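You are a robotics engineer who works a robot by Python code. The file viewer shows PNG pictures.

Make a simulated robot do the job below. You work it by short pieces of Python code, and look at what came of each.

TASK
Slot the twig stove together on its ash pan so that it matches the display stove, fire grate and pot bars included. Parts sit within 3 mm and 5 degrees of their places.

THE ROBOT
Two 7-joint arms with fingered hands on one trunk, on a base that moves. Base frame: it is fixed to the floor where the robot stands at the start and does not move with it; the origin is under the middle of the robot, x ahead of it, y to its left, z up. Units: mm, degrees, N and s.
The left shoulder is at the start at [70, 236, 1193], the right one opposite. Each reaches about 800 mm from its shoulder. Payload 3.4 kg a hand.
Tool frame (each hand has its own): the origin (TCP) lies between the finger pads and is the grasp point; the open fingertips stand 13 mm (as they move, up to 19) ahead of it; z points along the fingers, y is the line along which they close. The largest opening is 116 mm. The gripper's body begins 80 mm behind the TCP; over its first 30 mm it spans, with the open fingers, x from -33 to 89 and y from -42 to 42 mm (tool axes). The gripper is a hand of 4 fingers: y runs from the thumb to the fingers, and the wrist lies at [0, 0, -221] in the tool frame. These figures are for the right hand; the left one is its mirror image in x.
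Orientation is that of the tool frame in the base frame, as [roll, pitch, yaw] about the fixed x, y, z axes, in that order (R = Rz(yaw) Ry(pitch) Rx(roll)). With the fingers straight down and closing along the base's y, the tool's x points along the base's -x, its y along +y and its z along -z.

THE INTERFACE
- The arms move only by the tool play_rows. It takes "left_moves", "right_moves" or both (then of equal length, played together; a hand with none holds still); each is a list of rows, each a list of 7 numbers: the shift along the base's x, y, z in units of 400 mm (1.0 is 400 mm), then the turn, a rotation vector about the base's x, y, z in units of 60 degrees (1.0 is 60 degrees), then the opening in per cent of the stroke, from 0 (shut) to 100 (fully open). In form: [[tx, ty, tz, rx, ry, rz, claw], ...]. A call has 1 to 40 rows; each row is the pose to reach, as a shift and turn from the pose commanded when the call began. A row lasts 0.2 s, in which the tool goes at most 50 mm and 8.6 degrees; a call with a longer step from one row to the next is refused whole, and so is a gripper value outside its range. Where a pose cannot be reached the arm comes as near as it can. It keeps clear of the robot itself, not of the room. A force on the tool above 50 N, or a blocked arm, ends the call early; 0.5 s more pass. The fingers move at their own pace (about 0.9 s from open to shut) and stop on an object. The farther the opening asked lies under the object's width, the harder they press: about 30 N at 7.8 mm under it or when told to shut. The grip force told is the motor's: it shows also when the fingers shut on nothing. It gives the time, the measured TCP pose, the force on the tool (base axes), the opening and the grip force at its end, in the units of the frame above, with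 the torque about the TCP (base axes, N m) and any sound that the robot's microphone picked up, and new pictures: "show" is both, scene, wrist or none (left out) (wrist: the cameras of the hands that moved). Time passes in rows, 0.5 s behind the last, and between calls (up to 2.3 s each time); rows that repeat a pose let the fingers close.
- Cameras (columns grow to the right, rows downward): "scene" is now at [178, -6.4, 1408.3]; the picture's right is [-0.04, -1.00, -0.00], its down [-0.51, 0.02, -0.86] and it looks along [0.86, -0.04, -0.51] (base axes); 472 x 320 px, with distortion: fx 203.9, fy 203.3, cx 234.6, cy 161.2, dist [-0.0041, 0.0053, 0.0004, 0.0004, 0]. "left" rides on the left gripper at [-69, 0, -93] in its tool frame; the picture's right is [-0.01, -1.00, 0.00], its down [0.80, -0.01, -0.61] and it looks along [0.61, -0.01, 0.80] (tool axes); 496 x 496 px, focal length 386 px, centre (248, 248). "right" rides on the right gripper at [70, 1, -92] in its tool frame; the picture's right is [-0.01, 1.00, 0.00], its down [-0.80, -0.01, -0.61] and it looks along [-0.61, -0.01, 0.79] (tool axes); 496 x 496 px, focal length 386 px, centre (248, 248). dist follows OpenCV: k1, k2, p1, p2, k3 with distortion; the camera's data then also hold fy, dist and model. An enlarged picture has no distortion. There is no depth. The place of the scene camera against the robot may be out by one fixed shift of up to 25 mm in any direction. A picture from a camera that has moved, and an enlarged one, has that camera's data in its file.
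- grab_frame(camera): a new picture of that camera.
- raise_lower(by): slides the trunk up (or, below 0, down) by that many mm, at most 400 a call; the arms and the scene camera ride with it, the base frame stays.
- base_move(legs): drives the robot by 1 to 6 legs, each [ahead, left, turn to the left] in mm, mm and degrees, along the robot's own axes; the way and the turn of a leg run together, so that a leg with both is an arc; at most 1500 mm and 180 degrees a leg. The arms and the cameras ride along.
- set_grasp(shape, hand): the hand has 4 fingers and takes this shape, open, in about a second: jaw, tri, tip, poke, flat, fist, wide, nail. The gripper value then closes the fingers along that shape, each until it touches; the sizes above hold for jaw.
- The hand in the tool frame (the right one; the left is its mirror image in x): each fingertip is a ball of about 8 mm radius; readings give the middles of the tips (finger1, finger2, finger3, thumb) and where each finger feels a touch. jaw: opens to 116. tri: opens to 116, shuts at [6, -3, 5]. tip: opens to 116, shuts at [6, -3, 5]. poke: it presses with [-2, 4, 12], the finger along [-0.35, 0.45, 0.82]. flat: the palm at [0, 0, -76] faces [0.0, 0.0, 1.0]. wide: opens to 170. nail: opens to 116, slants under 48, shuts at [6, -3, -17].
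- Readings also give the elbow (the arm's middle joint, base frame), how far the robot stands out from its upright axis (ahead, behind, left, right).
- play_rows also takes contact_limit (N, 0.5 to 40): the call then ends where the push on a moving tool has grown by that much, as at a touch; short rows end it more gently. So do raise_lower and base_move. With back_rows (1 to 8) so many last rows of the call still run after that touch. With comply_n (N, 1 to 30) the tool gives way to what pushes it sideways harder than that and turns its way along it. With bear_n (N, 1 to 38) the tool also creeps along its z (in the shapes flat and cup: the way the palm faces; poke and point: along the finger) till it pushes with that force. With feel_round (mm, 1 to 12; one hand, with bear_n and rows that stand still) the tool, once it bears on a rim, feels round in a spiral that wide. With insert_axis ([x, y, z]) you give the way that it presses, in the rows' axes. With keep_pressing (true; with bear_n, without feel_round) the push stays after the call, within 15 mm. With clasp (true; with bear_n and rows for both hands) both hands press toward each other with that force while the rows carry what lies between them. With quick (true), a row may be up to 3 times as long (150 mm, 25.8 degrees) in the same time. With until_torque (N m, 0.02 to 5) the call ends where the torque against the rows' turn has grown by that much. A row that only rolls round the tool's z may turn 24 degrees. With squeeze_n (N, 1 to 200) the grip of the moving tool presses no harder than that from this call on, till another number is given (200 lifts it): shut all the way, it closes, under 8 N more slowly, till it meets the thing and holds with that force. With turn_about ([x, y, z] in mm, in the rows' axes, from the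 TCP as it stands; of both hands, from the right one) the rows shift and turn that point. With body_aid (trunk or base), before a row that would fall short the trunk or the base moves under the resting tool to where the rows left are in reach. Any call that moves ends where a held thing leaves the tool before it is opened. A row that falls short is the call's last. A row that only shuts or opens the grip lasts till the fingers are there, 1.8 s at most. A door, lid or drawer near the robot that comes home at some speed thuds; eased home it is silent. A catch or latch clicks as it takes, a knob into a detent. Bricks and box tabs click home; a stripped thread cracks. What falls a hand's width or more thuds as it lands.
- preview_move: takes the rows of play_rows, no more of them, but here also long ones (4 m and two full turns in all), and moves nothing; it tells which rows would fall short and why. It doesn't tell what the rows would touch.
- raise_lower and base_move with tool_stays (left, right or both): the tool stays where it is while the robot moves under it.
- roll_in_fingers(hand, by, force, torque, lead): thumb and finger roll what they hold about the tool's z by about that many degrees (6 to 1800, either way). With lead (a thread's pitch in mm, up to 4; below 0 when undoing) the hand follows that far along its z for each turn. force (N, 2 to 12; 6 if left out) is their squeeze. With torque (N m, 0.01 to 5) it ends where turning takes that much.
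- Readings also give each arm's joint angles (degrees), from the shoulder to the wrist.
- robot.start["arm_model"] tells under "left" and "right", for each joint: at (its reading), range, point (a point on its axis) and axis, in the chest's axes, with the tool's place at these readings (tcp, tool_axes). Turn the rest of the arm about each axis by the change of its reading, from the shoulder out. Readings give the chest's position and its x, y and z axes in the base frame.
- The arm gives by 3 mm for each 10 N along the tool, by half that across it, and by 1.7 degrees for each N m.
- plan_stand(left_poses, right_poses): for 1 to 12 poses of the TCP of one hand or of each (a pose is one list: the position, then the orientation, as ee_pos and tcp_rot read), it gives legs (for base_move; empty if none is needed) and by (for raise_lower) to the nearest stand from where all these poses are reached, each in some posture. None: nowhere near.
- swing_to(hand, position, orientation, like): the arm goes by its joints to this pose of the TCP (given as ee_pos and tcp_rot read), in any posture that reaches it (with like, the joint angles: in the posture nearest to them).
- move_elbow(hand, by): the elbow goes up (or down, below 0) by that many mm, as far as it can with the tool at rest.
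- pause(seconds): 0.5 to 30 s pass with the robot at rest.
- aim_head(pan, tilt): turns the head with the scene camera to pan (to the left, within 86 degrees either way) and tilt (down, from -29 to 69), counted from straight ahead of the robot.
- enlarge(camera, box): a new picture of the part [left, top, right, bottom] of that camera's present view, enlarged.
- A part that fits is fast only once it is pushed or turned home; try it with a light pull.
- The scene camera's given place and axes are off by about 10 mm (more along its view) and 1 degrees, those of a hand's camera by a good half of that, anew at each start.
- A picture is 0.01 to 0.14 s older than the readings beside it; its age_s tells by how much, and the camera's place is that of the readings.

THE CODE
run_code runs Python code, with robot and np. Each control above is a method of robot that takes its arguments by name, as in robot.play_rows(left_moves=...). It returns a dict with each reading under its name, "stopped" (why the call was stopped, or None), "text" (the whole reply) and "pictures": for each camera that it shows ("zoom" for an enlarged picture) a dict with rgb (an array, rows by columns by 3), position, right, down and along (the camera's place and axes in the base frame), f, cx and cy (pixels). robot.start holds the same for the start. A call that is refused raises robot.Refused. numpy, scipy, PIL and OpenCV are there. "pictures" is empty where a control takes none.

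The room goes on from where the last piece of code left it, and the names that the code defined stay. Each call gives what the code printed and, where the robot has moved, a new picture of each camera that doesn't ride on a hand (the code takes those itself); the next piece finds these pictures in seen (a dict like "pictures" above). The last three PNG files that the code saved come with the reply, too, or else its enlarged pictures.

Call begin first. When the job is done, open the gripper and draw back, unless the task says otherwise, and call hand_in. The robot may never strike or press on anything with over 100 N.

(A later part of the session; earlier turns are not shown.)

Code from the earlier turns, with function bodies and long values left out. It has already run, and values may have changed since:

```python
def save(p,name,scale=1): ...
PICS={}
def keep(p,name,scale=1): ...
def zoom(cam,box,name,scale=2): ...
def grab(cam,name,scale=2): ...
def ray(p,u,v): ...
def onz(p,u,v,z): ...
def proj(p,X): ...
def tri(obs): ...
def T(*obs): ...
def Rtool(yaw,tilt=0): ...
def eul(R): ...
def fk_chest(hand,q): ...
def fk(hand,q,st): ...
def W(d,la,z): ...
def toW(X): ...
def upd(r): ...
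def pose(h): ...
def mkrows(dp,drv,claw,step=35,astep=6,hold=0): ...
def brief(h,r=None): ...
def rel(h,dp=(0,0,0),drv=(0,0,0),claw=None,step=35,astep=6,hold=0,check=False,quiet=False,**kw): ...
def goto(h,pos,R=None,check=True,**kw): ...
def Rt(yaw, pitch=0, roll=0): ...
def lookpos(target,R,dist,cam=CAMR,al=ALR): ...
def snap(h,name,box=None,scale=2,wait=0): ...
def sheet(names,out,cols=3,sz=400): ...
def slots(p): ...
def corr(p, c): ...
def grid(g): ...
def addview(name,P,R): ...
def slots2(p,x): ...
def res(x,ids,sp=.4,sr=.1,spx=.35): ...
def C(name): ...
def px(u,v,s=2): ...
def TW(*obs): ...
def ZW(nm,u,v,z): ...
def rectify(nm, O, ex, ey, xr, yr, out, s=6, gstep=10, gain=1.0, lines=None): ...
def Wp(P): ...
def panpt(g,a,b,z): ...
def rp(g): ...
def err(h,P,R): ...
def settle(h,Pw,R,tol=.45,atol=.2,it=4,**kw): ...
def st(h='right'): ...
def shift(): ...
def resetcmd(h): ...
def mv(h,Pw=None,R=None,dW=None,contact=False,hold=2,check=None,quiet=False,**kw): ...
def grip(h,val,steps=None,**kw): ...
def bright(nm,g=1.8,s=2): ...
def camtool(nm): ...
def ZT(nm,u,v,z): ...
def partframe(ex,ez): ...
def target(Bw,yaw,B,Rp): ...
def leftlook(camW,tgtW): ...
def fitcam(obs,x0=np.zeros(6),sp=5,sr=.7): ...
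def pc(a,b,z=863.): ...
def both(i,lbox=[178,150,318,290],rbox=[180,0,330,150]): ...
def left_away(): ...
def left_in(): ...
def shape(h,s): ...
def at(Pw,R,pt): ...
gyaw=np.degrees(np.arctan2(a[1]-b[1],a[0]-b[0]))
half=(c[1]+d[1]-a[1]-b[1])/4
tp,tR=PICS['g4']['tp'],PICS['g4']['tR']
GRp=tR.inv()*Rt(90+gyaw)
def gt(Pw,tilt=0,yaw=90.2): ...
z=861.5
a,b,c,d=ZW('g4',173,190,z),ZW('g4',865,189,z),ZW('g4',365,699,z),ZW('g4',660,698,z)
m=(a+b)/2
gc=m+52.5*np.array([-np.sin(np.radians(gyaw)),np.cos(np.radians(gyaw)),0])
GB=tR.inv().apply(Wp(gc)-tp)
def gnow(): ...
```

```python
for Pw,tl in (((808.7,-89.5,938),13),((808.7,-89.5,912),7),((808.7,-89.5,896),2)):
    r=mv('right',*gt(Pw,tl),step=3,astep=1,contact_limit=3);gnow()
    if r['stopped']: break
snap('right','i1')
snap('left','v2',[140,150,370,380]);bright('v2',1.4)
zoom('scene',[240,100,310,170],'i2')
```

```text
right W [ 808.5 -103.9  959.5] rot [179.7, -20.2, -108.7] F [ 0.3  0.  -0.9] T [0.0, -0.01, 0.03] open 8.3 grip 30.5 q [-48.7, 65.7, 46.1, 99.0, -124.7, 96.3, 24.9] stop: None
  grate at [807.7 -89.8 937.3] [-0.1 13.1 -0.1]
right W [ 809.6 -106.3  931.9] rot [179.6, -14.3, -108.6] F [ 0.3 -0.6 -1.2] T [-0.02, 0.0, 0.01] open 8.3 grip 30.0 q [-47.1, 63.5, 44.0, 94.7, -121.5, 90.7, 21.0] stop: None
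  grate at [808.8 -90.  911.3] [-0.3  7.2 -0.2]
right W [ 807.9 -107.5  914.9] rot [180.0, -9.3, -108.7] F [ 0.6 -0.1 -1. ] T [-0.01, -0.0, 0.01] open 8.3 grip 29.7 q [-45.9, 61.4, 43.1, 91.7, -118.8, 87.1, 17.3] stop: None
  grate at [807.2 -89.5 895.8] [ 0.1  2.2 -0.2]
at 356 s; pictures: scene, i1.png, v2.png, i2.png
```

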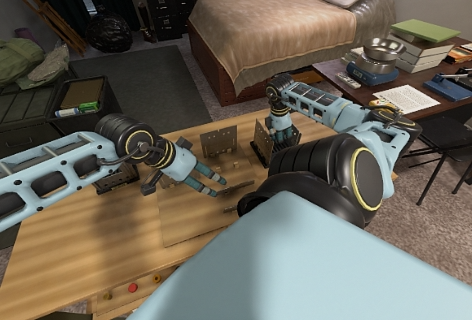

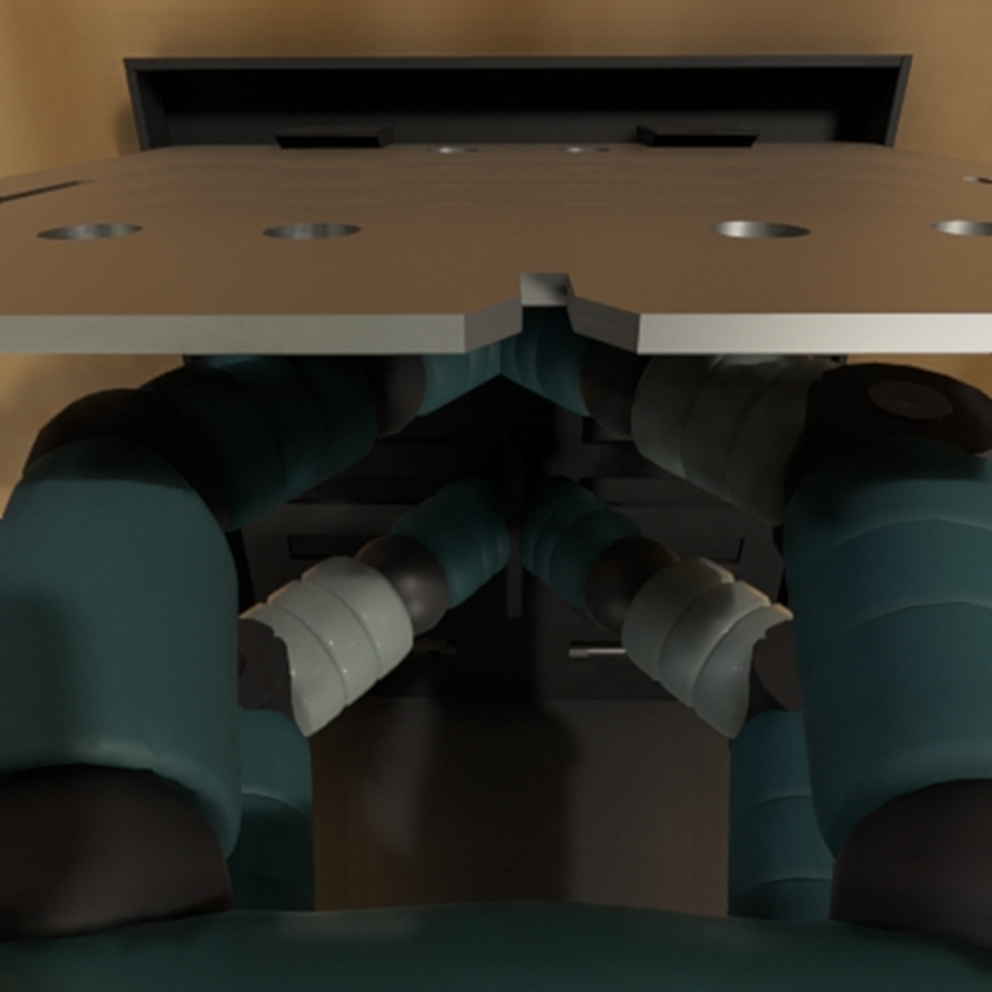

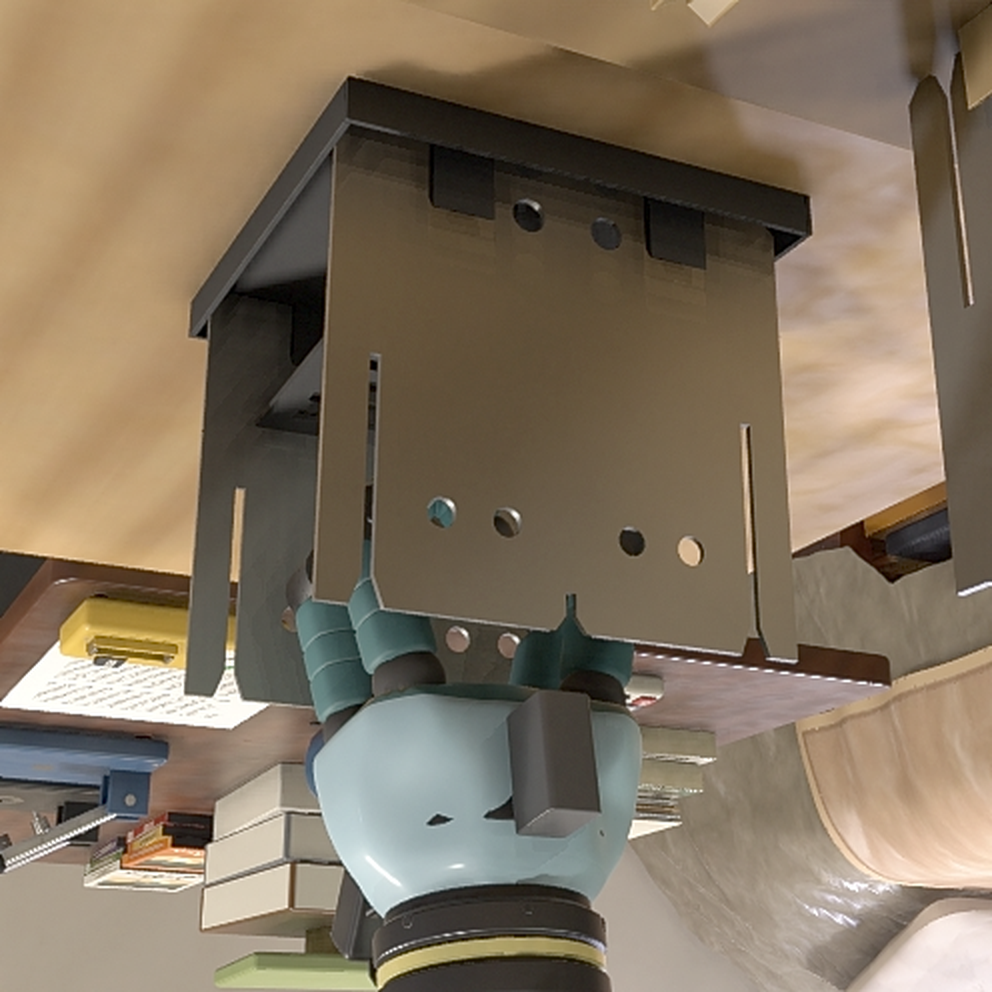

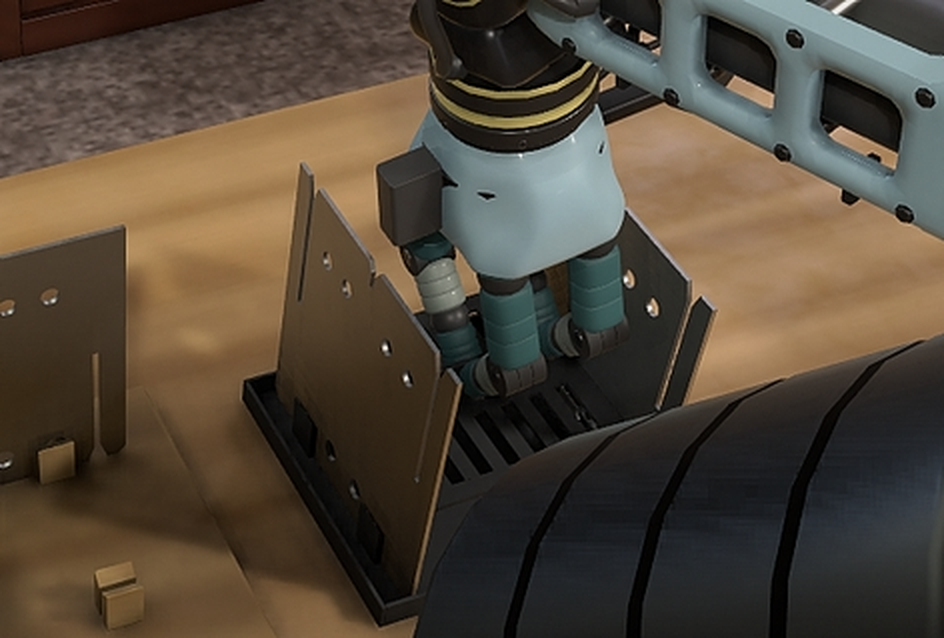

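```python
print('notch',ZW('i1',464,335,983),ZW('i1',638,333,983),'pan',ZW('i1',124,59,863),ZW('i1',912,55,863))
print('holes',ZW('i1',452,150,869),ZW('i1',585,149,869))
r=mv('right',*gt((808.4,-89.5,890),0.5,90.3),step=1.5,astep=.5,contact_limit=3);gnow()
```

```text
notch [ 814.1 -142.3  983. ] [ 804.9 -142.4  983. ] pan [ 880.8 -158.5  863. ] [ 738.9 -159.3  863. ]
holes [ 821.4 -144.   869. ] [ 797.2 -144.2  869. ]
right W [ 809.3 -107.2  906.9] rot [179.9, -7.6, -108.4] F [-0.4  0.6 -1.7] T [-0.03, -0.0, -0.03] open 8.3 grip 29.6 q [-45.1, 61.2, 42.2, 90.0, -117.4, 85.8, 15.6] stop: None
  grate at [808.5 -88.6 888.3] [ 0.   0.5 -0.5]
at 360 s; pictures: scene
```

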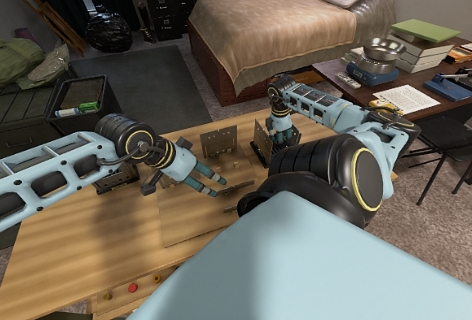

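```python
r=mv('right',*gt((809.4,-89.4,888.3),0.2,90.2),step=1,astep=.5,contact_limit=3);gnow()
r=mv('right',dW=(0,0,-7),step=.7,contact_limit=2.5,contact=True);gnow()
snap('right','i1')
zoom('scene',[240,100,310,170],'i2')
```

```text
right W [ 809.5 -107.5  906.5] rot [179.9, -7.5, -108.4] F [-0.2 -0.5 -1.3] T [-0.02, -0.01, 0.02] open 8.3 grip 30.5 q [-44.7, 61.5, 41.8, 89.3, -117.2, 85.5, 15.4] stop: None
  grate at [808.7 -88.9 888. ] [ 0.   0.4 -0.5]
right W [ 810.7 -107.3  905.5] rot [179.9, -7.5, -108.5] F [ 1.3 -0.6  0.4] T [0.0, 0.0, 0.0] open 8.4 grip 30.1 q [-44.6, 61.5, 41.6, 89.3, -117.2, 85.3, 15.5] stop: stopped in row 5 (right hand): the force on the tool changed by as much as was asked; the commanded pose now lies on the row's line, as far along as the tool got
  grate at [809.9 -88.7 887. ] [ 0.   0.4 -0.4]
at 367 s; pictures: scene, i1.png, i2.png
```

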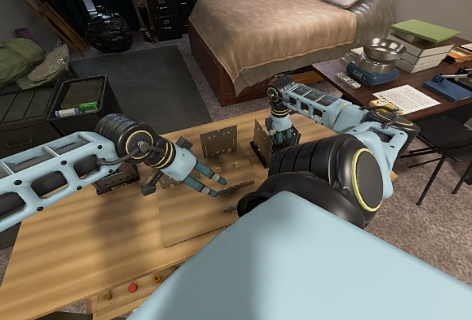

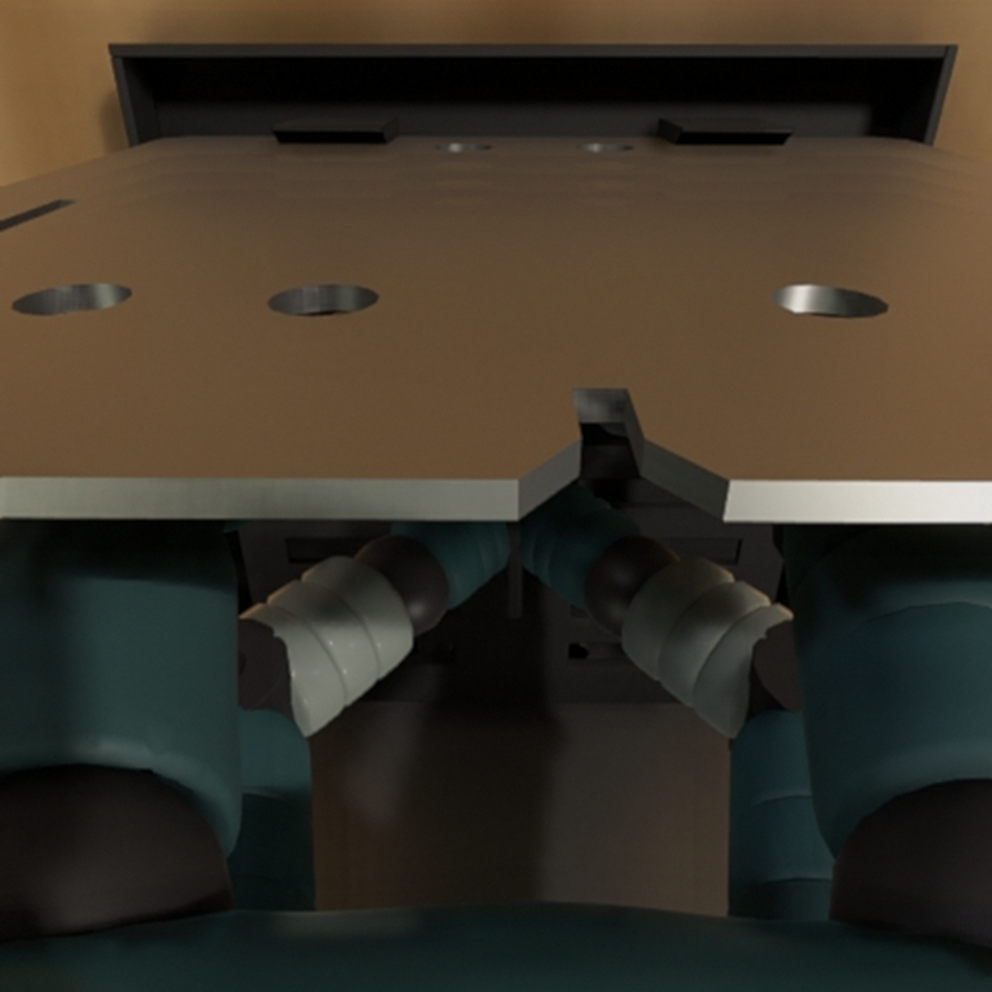

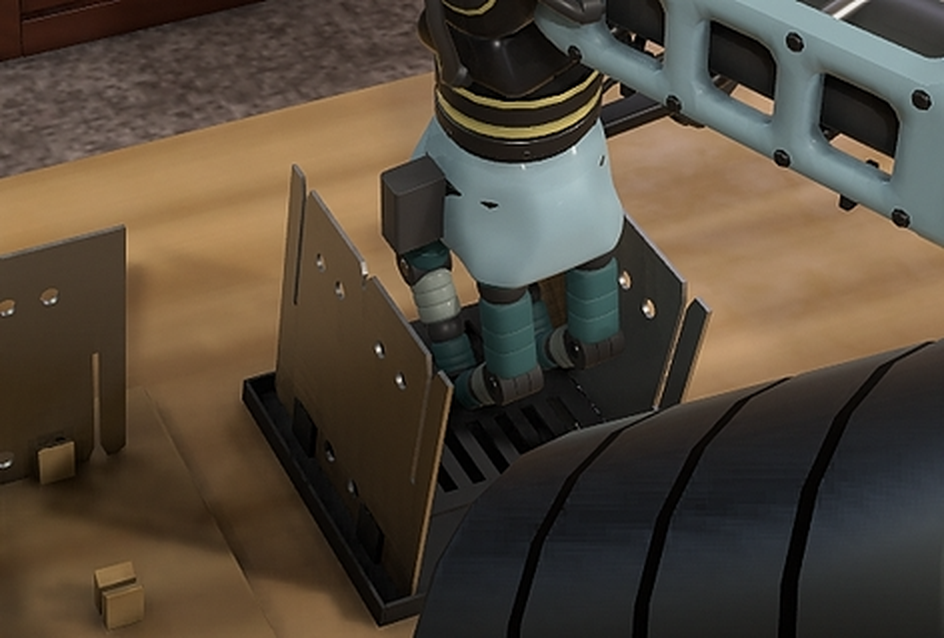

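```python
grip('right',18,[3,6,9,12,15]);resetcmd('right')
r=mv('right',dW=(0,1.5,25),step=4,contact_limit=4)
r=mv('right',dW=(0,5,100),step=12)
mv('right',(770,-89,1050),Rt(0.2),step=20,claw=100)
snap('right','q1',[118,0,398,330],wait=.5);bright('q1')
mv('right',(850,-89,1050),Rt(90.2),step=20,quiet=True)
mv('right',(850,-89,1050),Rt(180.2),step=20)
snap('right','q3',[118,0,398,330],wait=.5);bright('q3')
```

```text
right W [ 810.6 -107.1  905.3] rot [179.9, -7.5, -108.4] F [-0.4 -0.  -0.1] T [-0.02, 0.02, 0.01] open 21.6 grip 0.0 q [-44.6, 61.6, 41.5, 89.3, -117.2, 85.3, 15.5] stop: None
   right_fingertips: [[19.3, 18.0, 4.1], [-18.8, 18.9, 3.5], [-17.8, -17.8, 4.3], [19.3, -19.4, 5.2]]
right W [ 811.2 -106.9  929.8] rot [179.9, -7.5, -108.5] F [ 0.4 -0.4  0. ] T [0.01, -0.03, -0.03] open 21.6 grip 0.1 q [-45.9, 61.0, 46.4, 91.8, -117.1, 89.4, 15.3] stop: None
right W [ 808.6 -102.3 1030.6] rot [179.9, -7.5, -108.4] F [-0.2 -0.7  0.2] T [-0.03, -0.02, -0.01] open 21.6 grip 0.0 q [-45.6, 62.9, 61.5, 97.2, -115.0, 106.2, 14.8] stop: None
right W [ 770.1  -89.8 1050.7] rot [179.9, 0.1, 161.1] F [ 0.4 -0.6 -0.2] T [0.04, 0.0, -0.01] open 116.1 grip 0.1 q [-47.8, 55.5, 70.7, 105.1, -108.7, 111.2, 105.4] stop: None
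right W [ 851.1  -88.4 1049.3] rot [-179.9, 0.4, -19.0] F [ 0.1 -0.3 -0.3] T [-0.02, -0.01, -0.03] open 116.1 grip 0.0 q [-46.2, 73.2, 60.0, 83.3, -103.1, 101.0, -77.0] stop: None
at 392 s; pictures: scene, q1.png, q3.png
```

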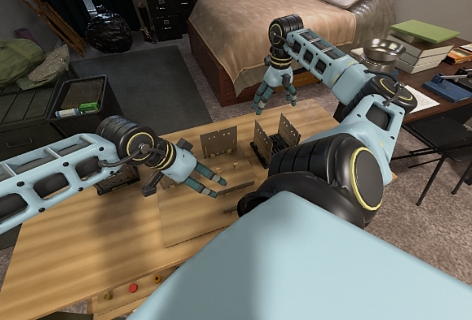

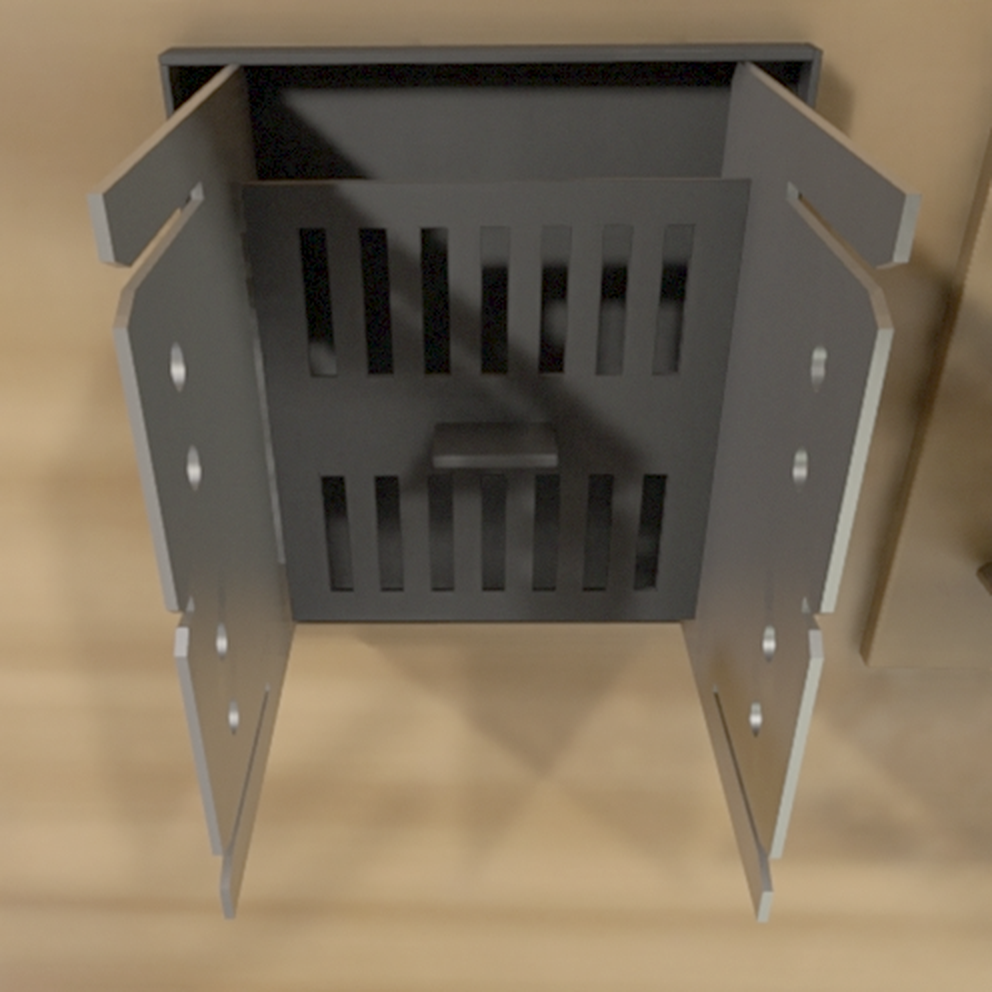

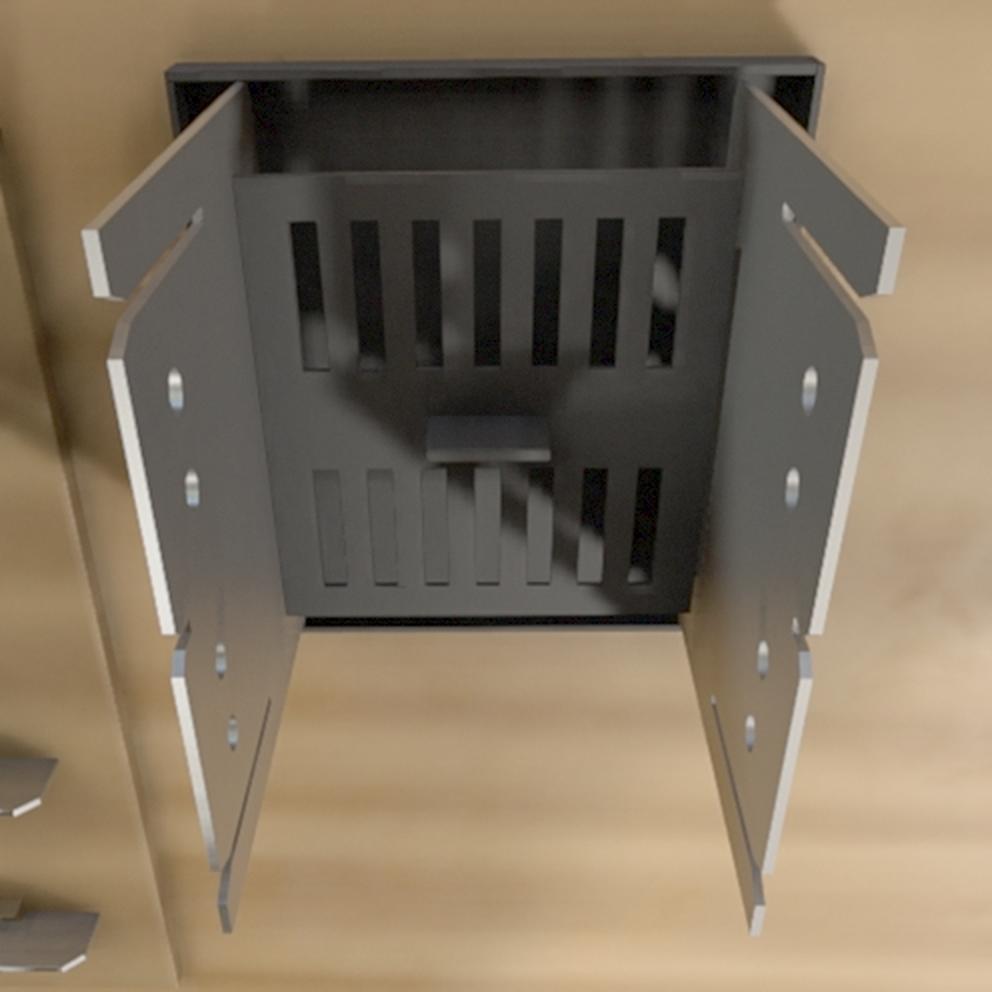

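```python
print('grate nR',TW(('q1',243,184),('q3',690,611)))
print('grate nL',TW(('q1',750,180),('q3',287,614)))
print('grate fR',TW(('q1',293,620),('q3',740,173)))
print('grate fL',TW(('q1',695,620),('q3',233,178)))
print('top nR',TW(('q1',95,195),('q3',755,933)),'top nL',TW(('q1',914,196),('q3',225,932)))
print('top fR',TW(('q1',228,918),('q3',897,228)),'top fL',TW(('q1',764,921),('q3',90,230)))
print('slot bottoms q1',ZW('q1',197,191,918),ZW('q1',793,190,918),'q3',ZW('q3',197,215,918),ZW('q3',788,211,918))
print('tab',TW(('q1',433,461),('q3',549,455)),TW(('q1',557,461),('q3',427,456)))
print('pan q1',ZW('q1',159,56,863),ZW('q1',823,50,863),'q3',ZW('q3',166,72,863),ZW('q3',825,65,863))
print('grate q1',ZW('q1',243,184,887),ZW('q1',750,180,887),'q3',ZW('q3',233,178,887),ZW('q3',740,173,887))
```

```text
grate nR (array([ 757.7, -141.3,  885.7]), [0.9, 0.9])
grate nL (array([757.1, -35.5, 886. ]), [0.8, 0.8])
grate fR (array([ 862.9, -140.3,  886.6]), [0.6, 0.6])
grate fL (array([862.6, -35. , 886.8]), [0.9, 0.9])
top nR (array([ 739.7, -142.8,  983.3]), [0.6, 0.6]) top nL (array([739.9, -34.2, 983.7]), [0.3, 0.3])
top fR (array([ 875.4, -142.4,  983.3]), [0.5, 0.5]) top fL (array([875.6, -33.8, 983.1]), [0.7, 0.7])
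slot bottoms q1 [ 752.4 -143.1  918. ] [752.5 -33.4 918. ] q3 [862.6 -34.4 918. ] [ 862.7 -144.2  918. ]
tab (array([ 810.1, -101.8,  906.5]), [0.6, 0.6]) (array([810. , -74.5, 906.6]), [0.9, 0.9])
pan q1 [ 737.  -159.6  863. ] [736.3 -17.8 863. ] q3 [878.9 -19.5 863. ] [ 879.2 -161.   863. ]
grate q1 [ 757.4 -140.2  887. ] [756.9 -34.9 887. ] q3 [862.7 -35.9 887. ] [ 863.  -140.8  887. ]
at 392 s; pictures: none, as the robot has not moved
```

```python
mv('right',(809,-100,1050),Rt(90.2),step=20,quiet=True,claw=18)
mv('right',*gt((807.8,-88.4,1000)),step=15)
r=mv('right',*gt((807.8,-88.4,930)),step=5,contact_limit=3);gnow()
r=mv('right',*gt((807.8,-88.4,900)),step=3,contact_limit=3);gnow()
r=mv('right',*gt((807.8,-88.4,889)),step=2,contact_limit=3);gnow()
snap('right','i1')
```

```text
right W [ 809.6 -105.9 1018.8] rot [180.0, -6.9, -108.7] F [-0.9  0.2  0.6] T [0.01, 0.0, 0.01] open 20.9 grip 0.0 q [-48.7, 62.6, 61.8, 96.3, -113.8, 102.8, 14.6] stop: None
right W [ 807.6 -107.4  948.6] rot [179.7, -7.4, -108.7] F [ 0.1 -0.4  0.3] T [-0.02, 0.02, 0.01] open 20.9 grip 0.1 q [-48.5, 61.3, 50.8, 93.4, -115.7, 91.8, 15.5] stop: None
  grate at [806.8 -88.8 930.1] [-0.2  0.3 -0.2]
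right W [ 807.9 -108.1  917.9] rot [179.8, -6.8, -108.8] F [0.6 0.2 0.5] T [0.02, 0.01, 0.02] open 20.9 grip 0.0 q [-47.4, 61.5, 45.1, 90.8, -115.8, 86.5, 15.7] stop: None
  grate at [807.2 -89.2 899.6] [-0.1 -0.3 -0.1]
right W [ 807.4 -107.   907.5] rot [179.8, -6.8, -108.8] F [ 0.6  0.1 -0.5] T [0.01, 0.0, -0.04] open 20.9 grip 0.1 q [-48.2, 62.4, 43.3, 89.8, -114.9, 84.0, 16.2] stop: None
  grate at [806.7 -88.1 889.2] [-0.1 -0.3 -0.1]
at 405 s; pictures: scene, i1.png
```

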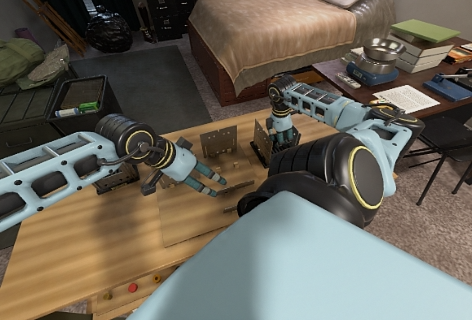

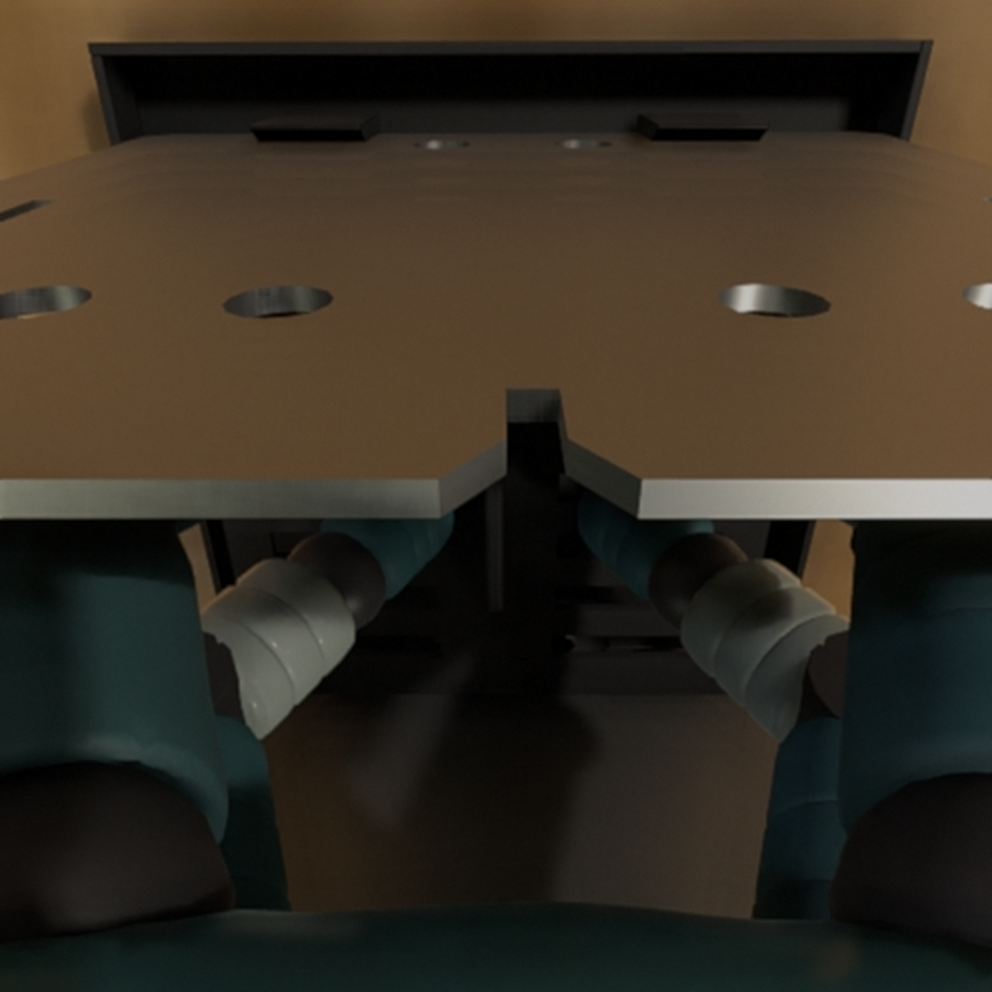

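```python
def gpos():
    p,Rm=pose('right');return toW(p+Rm.apply(GB))
for i in range(6):
    g=gpos()
    if abs(g[0]-807.6)<.35 and 887.3<g[2]<890: break
    mv('right',*gt((807.6,-88.4,888.8+0.05*(i%2))),step=1,contact_limit=3,quiet=True);gnow()
snap('right','i1',[200,200,320,320]);bright('i1',2.2)
print(ZT('i1',200,500,0))
```

```text
grate at [806.5 -88.1 888.9] [ 0.   0.4 -0.2]
  grate at [807.6 -89.2 889.5] [ 0.   0.4 -0.2]
[-16.4 -11.3   0. ]
at 407 s; pictures: scene, i1.png
```

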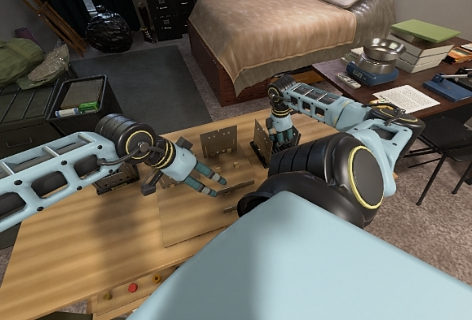

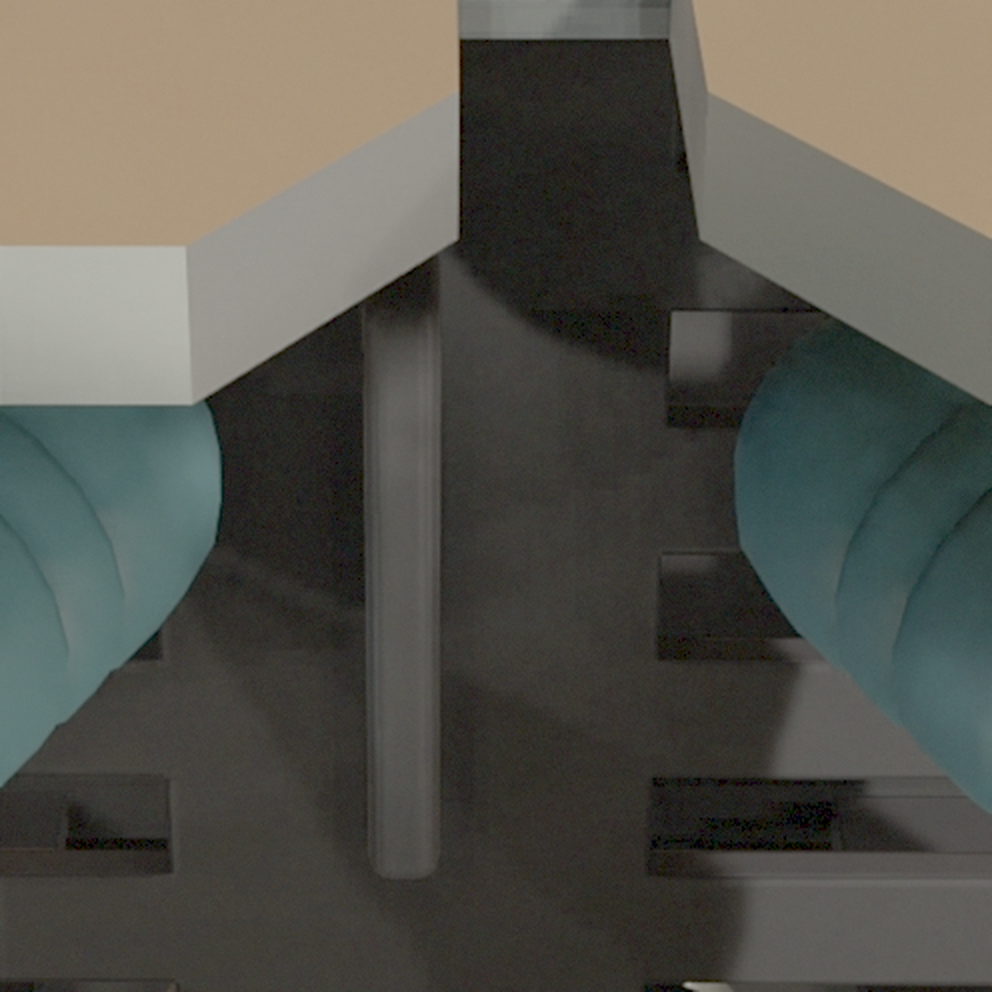

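```python
print('notch',ZW('i1',459,240,979),ZW('i1',700,240,979),ZW('i1',192,404,983),'tab',ZW('i1',403,878,906.6),ZW('i1',403,330,906.6))
r=grip('right',0,[14,11,8,5,2],squeeze_n=10);gnow()
snap('right','i1',[200,200,320,320]);bright('i1',2.2)
```

```text
notch [ 810.4 -139.9  979. ] [ 807.4 -139.9  979. ] [ 813.4 -139.8  983. ] tab [811.4 -73.3 906.6] [811.5 -99.6 906.6]
right W [ 809.6 -107.5  906.4] rot [179.9, -7.6, -108.7] F [ 0.4 -0.1 -0.6] T [0.0, -0.01, 0.02] open 6.4 grip 10.2 q [-48.4, 62.6, 43.3, 90.2, -115.5, 83.9, 16.7] stop: None
   right_fingertips: [[19.8, 4.1, 2.0], [-19.5, 7.8, 3.5], [-18.7, -7.6, 2.7], [18.8, -7.6, 2.3]]
   right_touch: [-, [-18.4, 2.6, 2.9], [-19.2, -0.8, 3.3], -]
  grate at [808.9 -88.9 887.8] [ 0.   0.5 -0.2]
at 419 s; pictures: scene, i1.png
```

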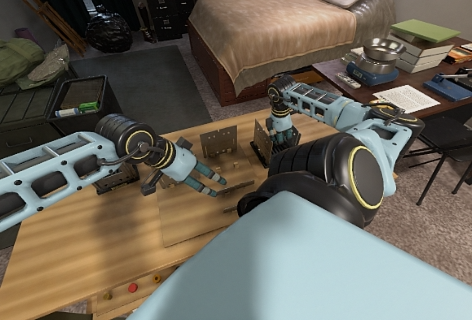

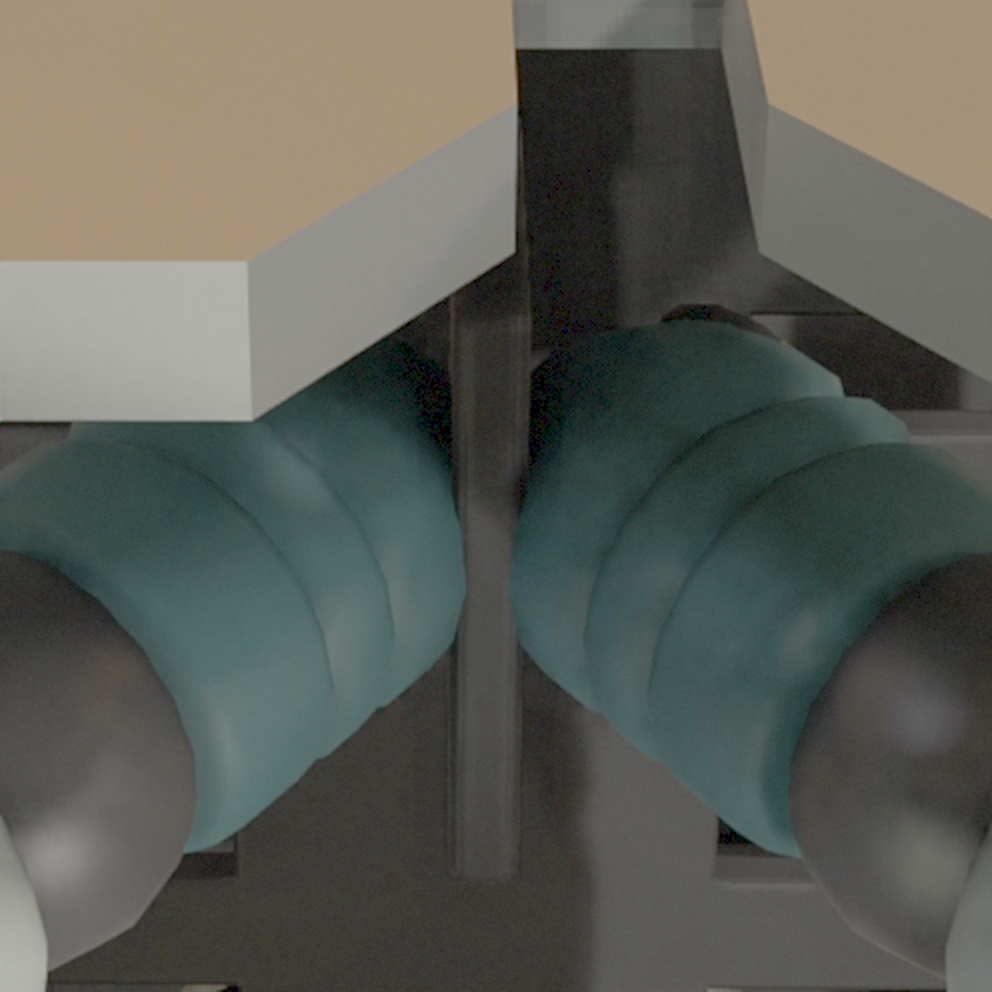

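```python
print('notch',ZW('i1',517,253,979),ZW('i1',759,253,979),ZW('i1',252,419,983),'tab',ZW('i1',484,878,906.6),ZW('i1',490,330,906.6))
```

```text
notch [ 809.6 -140.3  979. ] [ 806.7 -140.3  979. ] [ 812.7 -140.3  983. ] tab [808.1 -74.  906.6] [ 808.3 -100.2  906.6]
at 419 s; pictures: none, as the robot has not moved
```

```python
grip('right',18,[3,6,9,12,15],squeeze_n=200);resetcmd('right')
r=mv('right',dW=(0,1.5,25),step=4,contact_limit=4)
r=mv('right',dW=(0,5,100),step=12)
mv('right',(770,-89,1050),Rt(0.2),step=20,claw=100)
snap('right','q1',[118,0,398,330],wait=.5);bright('q1')
mv('right',(850,-89,1050),Rt(90.2),step=20,quiet=True)
mv('right',(850,-89,1050),Rt(180.2),step=20)
snap('right','q3',[118,0,398,330],wait=.5);bright('q3')
```

```text
right W [ 809.5 -107.5  906.6] rot [179.9, -7.5, -108.7] F [ 0.1  0.3 -0.4] T [0.01, 0.0, -0.02] open 20.8 grip 0.0 q [-48.4, 62.6, 43.3, 90.2, -115.4, 83.9, 16.7] stop: None
   right_fingertips: [[19.0, 18.0, 5.0], [-19.2, 18.1, 3.9], [-18.6, -18.0, 4.6], [19.3, -18.4, 5.4]]
right W [ 809.2 -106.7  933.1] rot [179.9, -7.5, -108.7] F [-1.3 -0.5 -0.5] T [-0.0, -0.02, -0.04] open 20.8 grip 0.1 q [-49.3, 62.0, 48.2, 92.4, -115.4, 88.3, 16.3] stop: None
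right W [ 809.4 -101.4 1031.7] rot [179.9, -7.5, -108.7] F [-0.6 -0.1 -1.2] T [0.03, -0.02, 0.0] open 20.9 grip 0.1 q [-48.4, 63.5, 63.0, 97.7, -113.5, 105.2, 16.1] stop: None
right W [ 768.5  -89.6 1050. ] rot [-179.7, 0.1, 161.4] F [ 0.1 -0.1 -0.4] T [0.01, 0.0, 0.0] open 115.9 grip 0.2 q [-47.2, 55.1, 70.6, 105.6, -109.3, 111.9, 105.1] stop: None
right W [ 849.7  -89.8 1050. ] rot [179.9, 0.1, -18.9] F [-0.7 -0.   0. ] T [0.05, 0.01, 0.02] open 115.9 grip 0.0 q [-49.0, 73.3, 62.4, 83.6, -102.4, 100.6, -77.1] stop: None
at 440 s; pictures: scene, q1.png, q3.png
```

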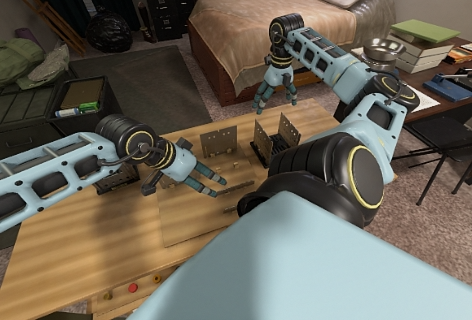

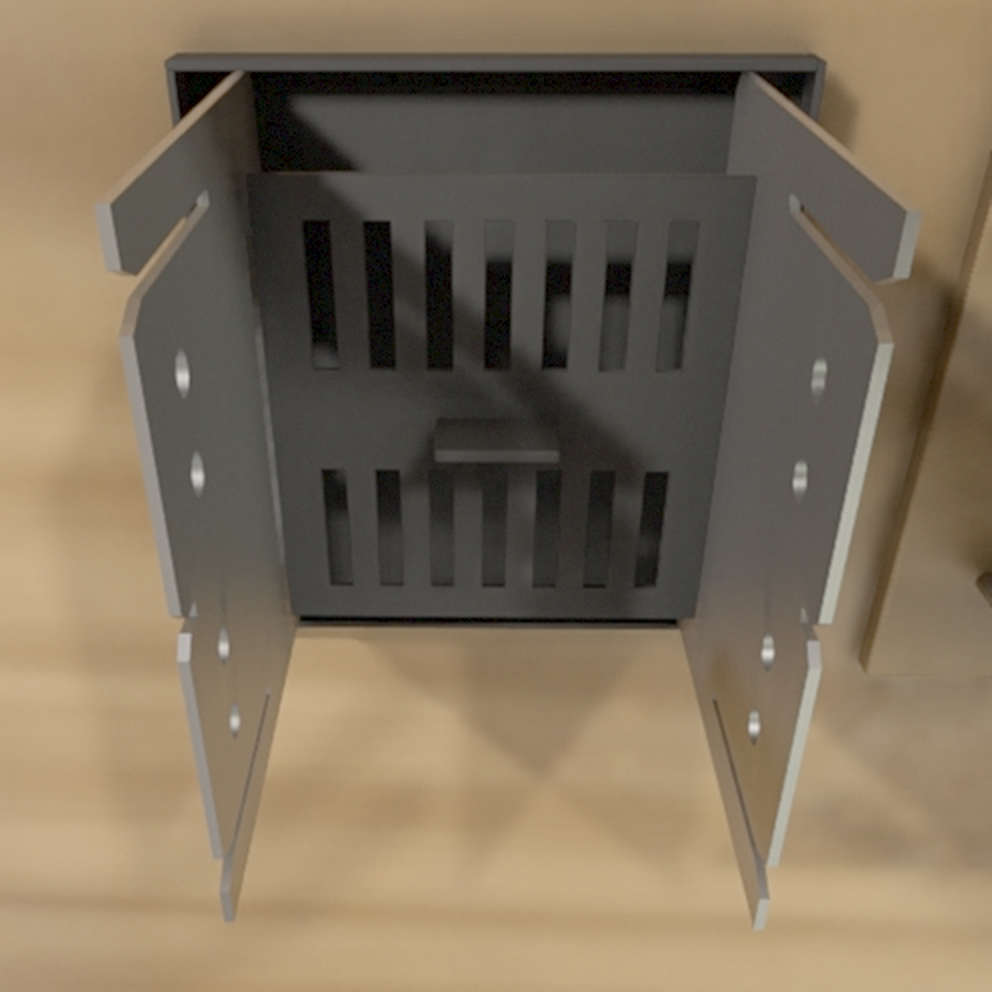

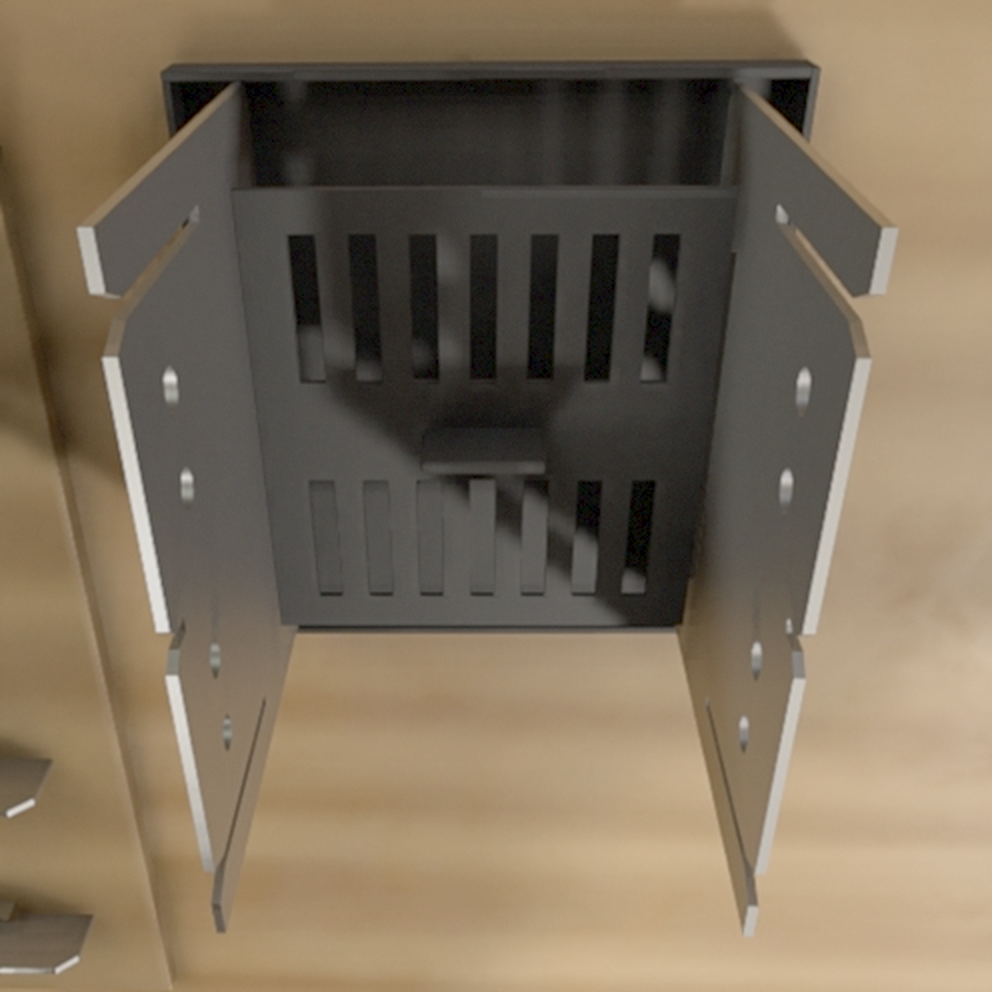

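```python
print('grate nR',TW(('q1',248,175),('q3',683,625)))
print('grate nL',TW(('q1',755,177),('q3',281,625)))
print('grate fR',TW(('q1',293,615),('q3',735,187)))
print('grate fL',TW(('q1',695,617),('q3',232,190)))
print('top nR',TW(('q1',104,205),('q3',748,934)),'top nL',TW(('q1',913,211),('q3',219,931)))
print('top fR',TW(('q1',228,921),('q3',889,227)),'top fL',TW(('q1',760,928),('q3',85,227)))
print('tab',TW(('q1',435,456),('q3',545,466)),TW(('q1',559,457),('q3',422,467)))
print('pan q1',ZW('q1',165,62,863),ZW('q1',826,63,863),'q3',ZW('q3',162,73,863),ZW('q3',821,68,863))
left_away()
mv('right',(850,0,1060),Rt(135),quiet=True,claw=30)
mv('right',(864.5,100,1030),Rt(89.35),step=20)
snap('right','g2',[148,0,368,400],scale=2,wait=.5)
rectify('g2',(864.5,115,989.5),(0,-1,0),(1,0,0),(-80,80),(-20,20),'a.png',gain=1.5)
rectify('k2',(864.5,115,989.5),(0,-1,0),(1,0,0),(-80,80),(-20,20),'b.png',gain=1.5)
```

```text
grate nR (array([ 756.2, -140.6,  888.1]), [0.9, 0.9])
grate nL (array([755.8, -35.9, 888.2]), [0.7, 0.7])
grate fR (array([ 861.2, -140. ,  888.3]), [0.6, 0.6])
grate fL (array([860.5, -35.7, 888.1]), [1.1, 1.1])
top nR (array([ 741.4, -142.3,  983.7]), [0.6, 0.6]) top nL (array([741.3, -34.9, 983.8]), [0.6, 0.6])
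top fR (array([ 875.8, -141.6,  984.5]), [0.4, 0.4]) top fL (array([875.7, -34.5, 984.4]), [0.9, 0.9])
tab (array([ 808.7, -101.8,  907.8]), [0.8, 0.8]) (array([808.5, -74.6, 908.1]), [1.0, 1.0])
pan q1 [ 738.9 -159.7  863. ] [738.3 -18.  863. ] q3 [878.6 -19.7 863. ] [ 879.4 -160.9  863. ]
left W [ 541.6  561.2 1202.4] rot [179.9, -29.7, -85.2] F [-0.6  0.2  0.2] T [0.01, 0.0, 0.0] open 115.9 grip 0.1 q [107.6, 47.6, -88.6, 105.6, -55.0, 77.8, 48.6] stop: None
right W [ 866.1  100.3 1030.1] rot [179.8, 0.0, -109.6] F [-0.2  1.1  0.6] T [0.0, -0.01, 0.03] open 33.9 grip 0.1 q [-49.3, 97.0, 42.8, 92.5, -85.6, 83.0, 42.4] stop: None
at 449 s; pictures: scene, g2.png, a.png, b.png
```

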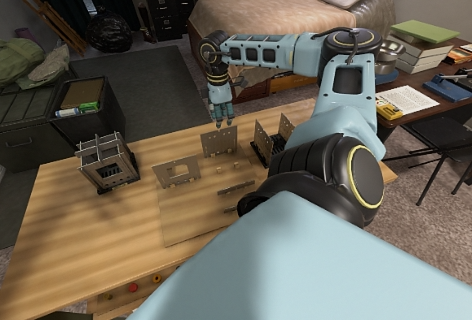

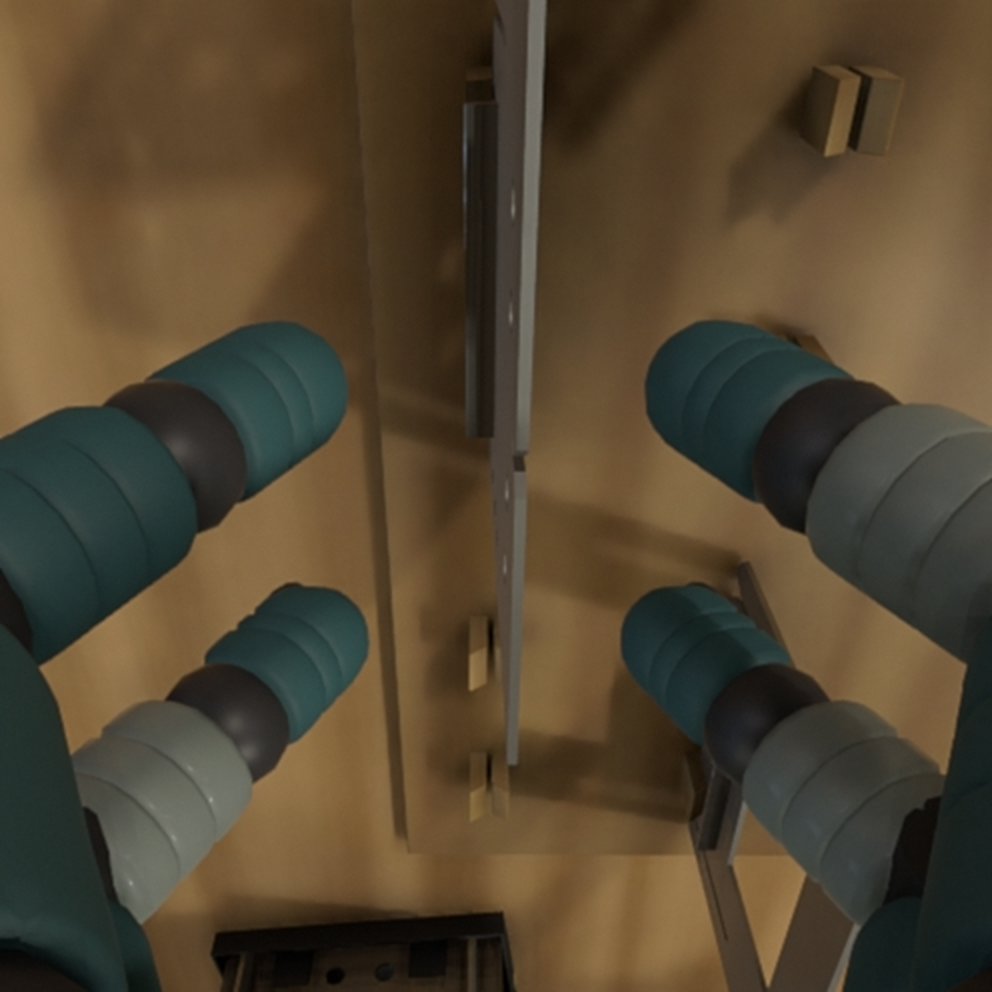

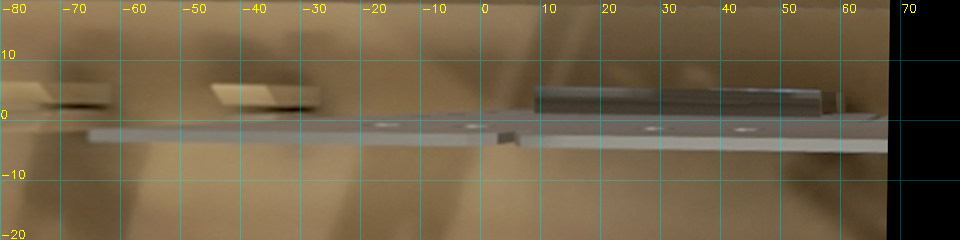

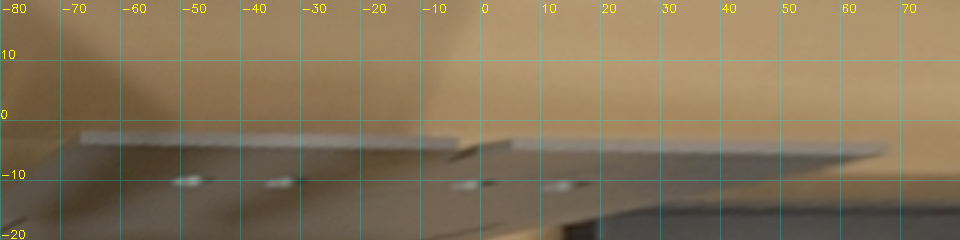

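```python
mv('right',(864.5,114,1040),Rt(180),quiet=True)
Y=Rt(269.35)
mv('right',(864.3,128,1030),Y)
snap('right','g2',[148,0,368,400],scale=2,wait=.5)
rectify('g2',(864.5,115,989.5),(0,-1,0),(1,0,0),(-80,80),(-20,20),'a.png',gain=1.5)
```

```text
right W [ 864.5  128.3 1029.3] rot [-179.6, 0.1, 70.5] F [-0.3  0.6  0.6] T [-0.02, 0.02, -0.01] open 33.9 grip 0.1 q [-47.2, 102.9, 37.5, 92.5, -81.5, 79.6, -134.5] stop: None
at 457 s; pictures: scene, g2.png, a.png
```

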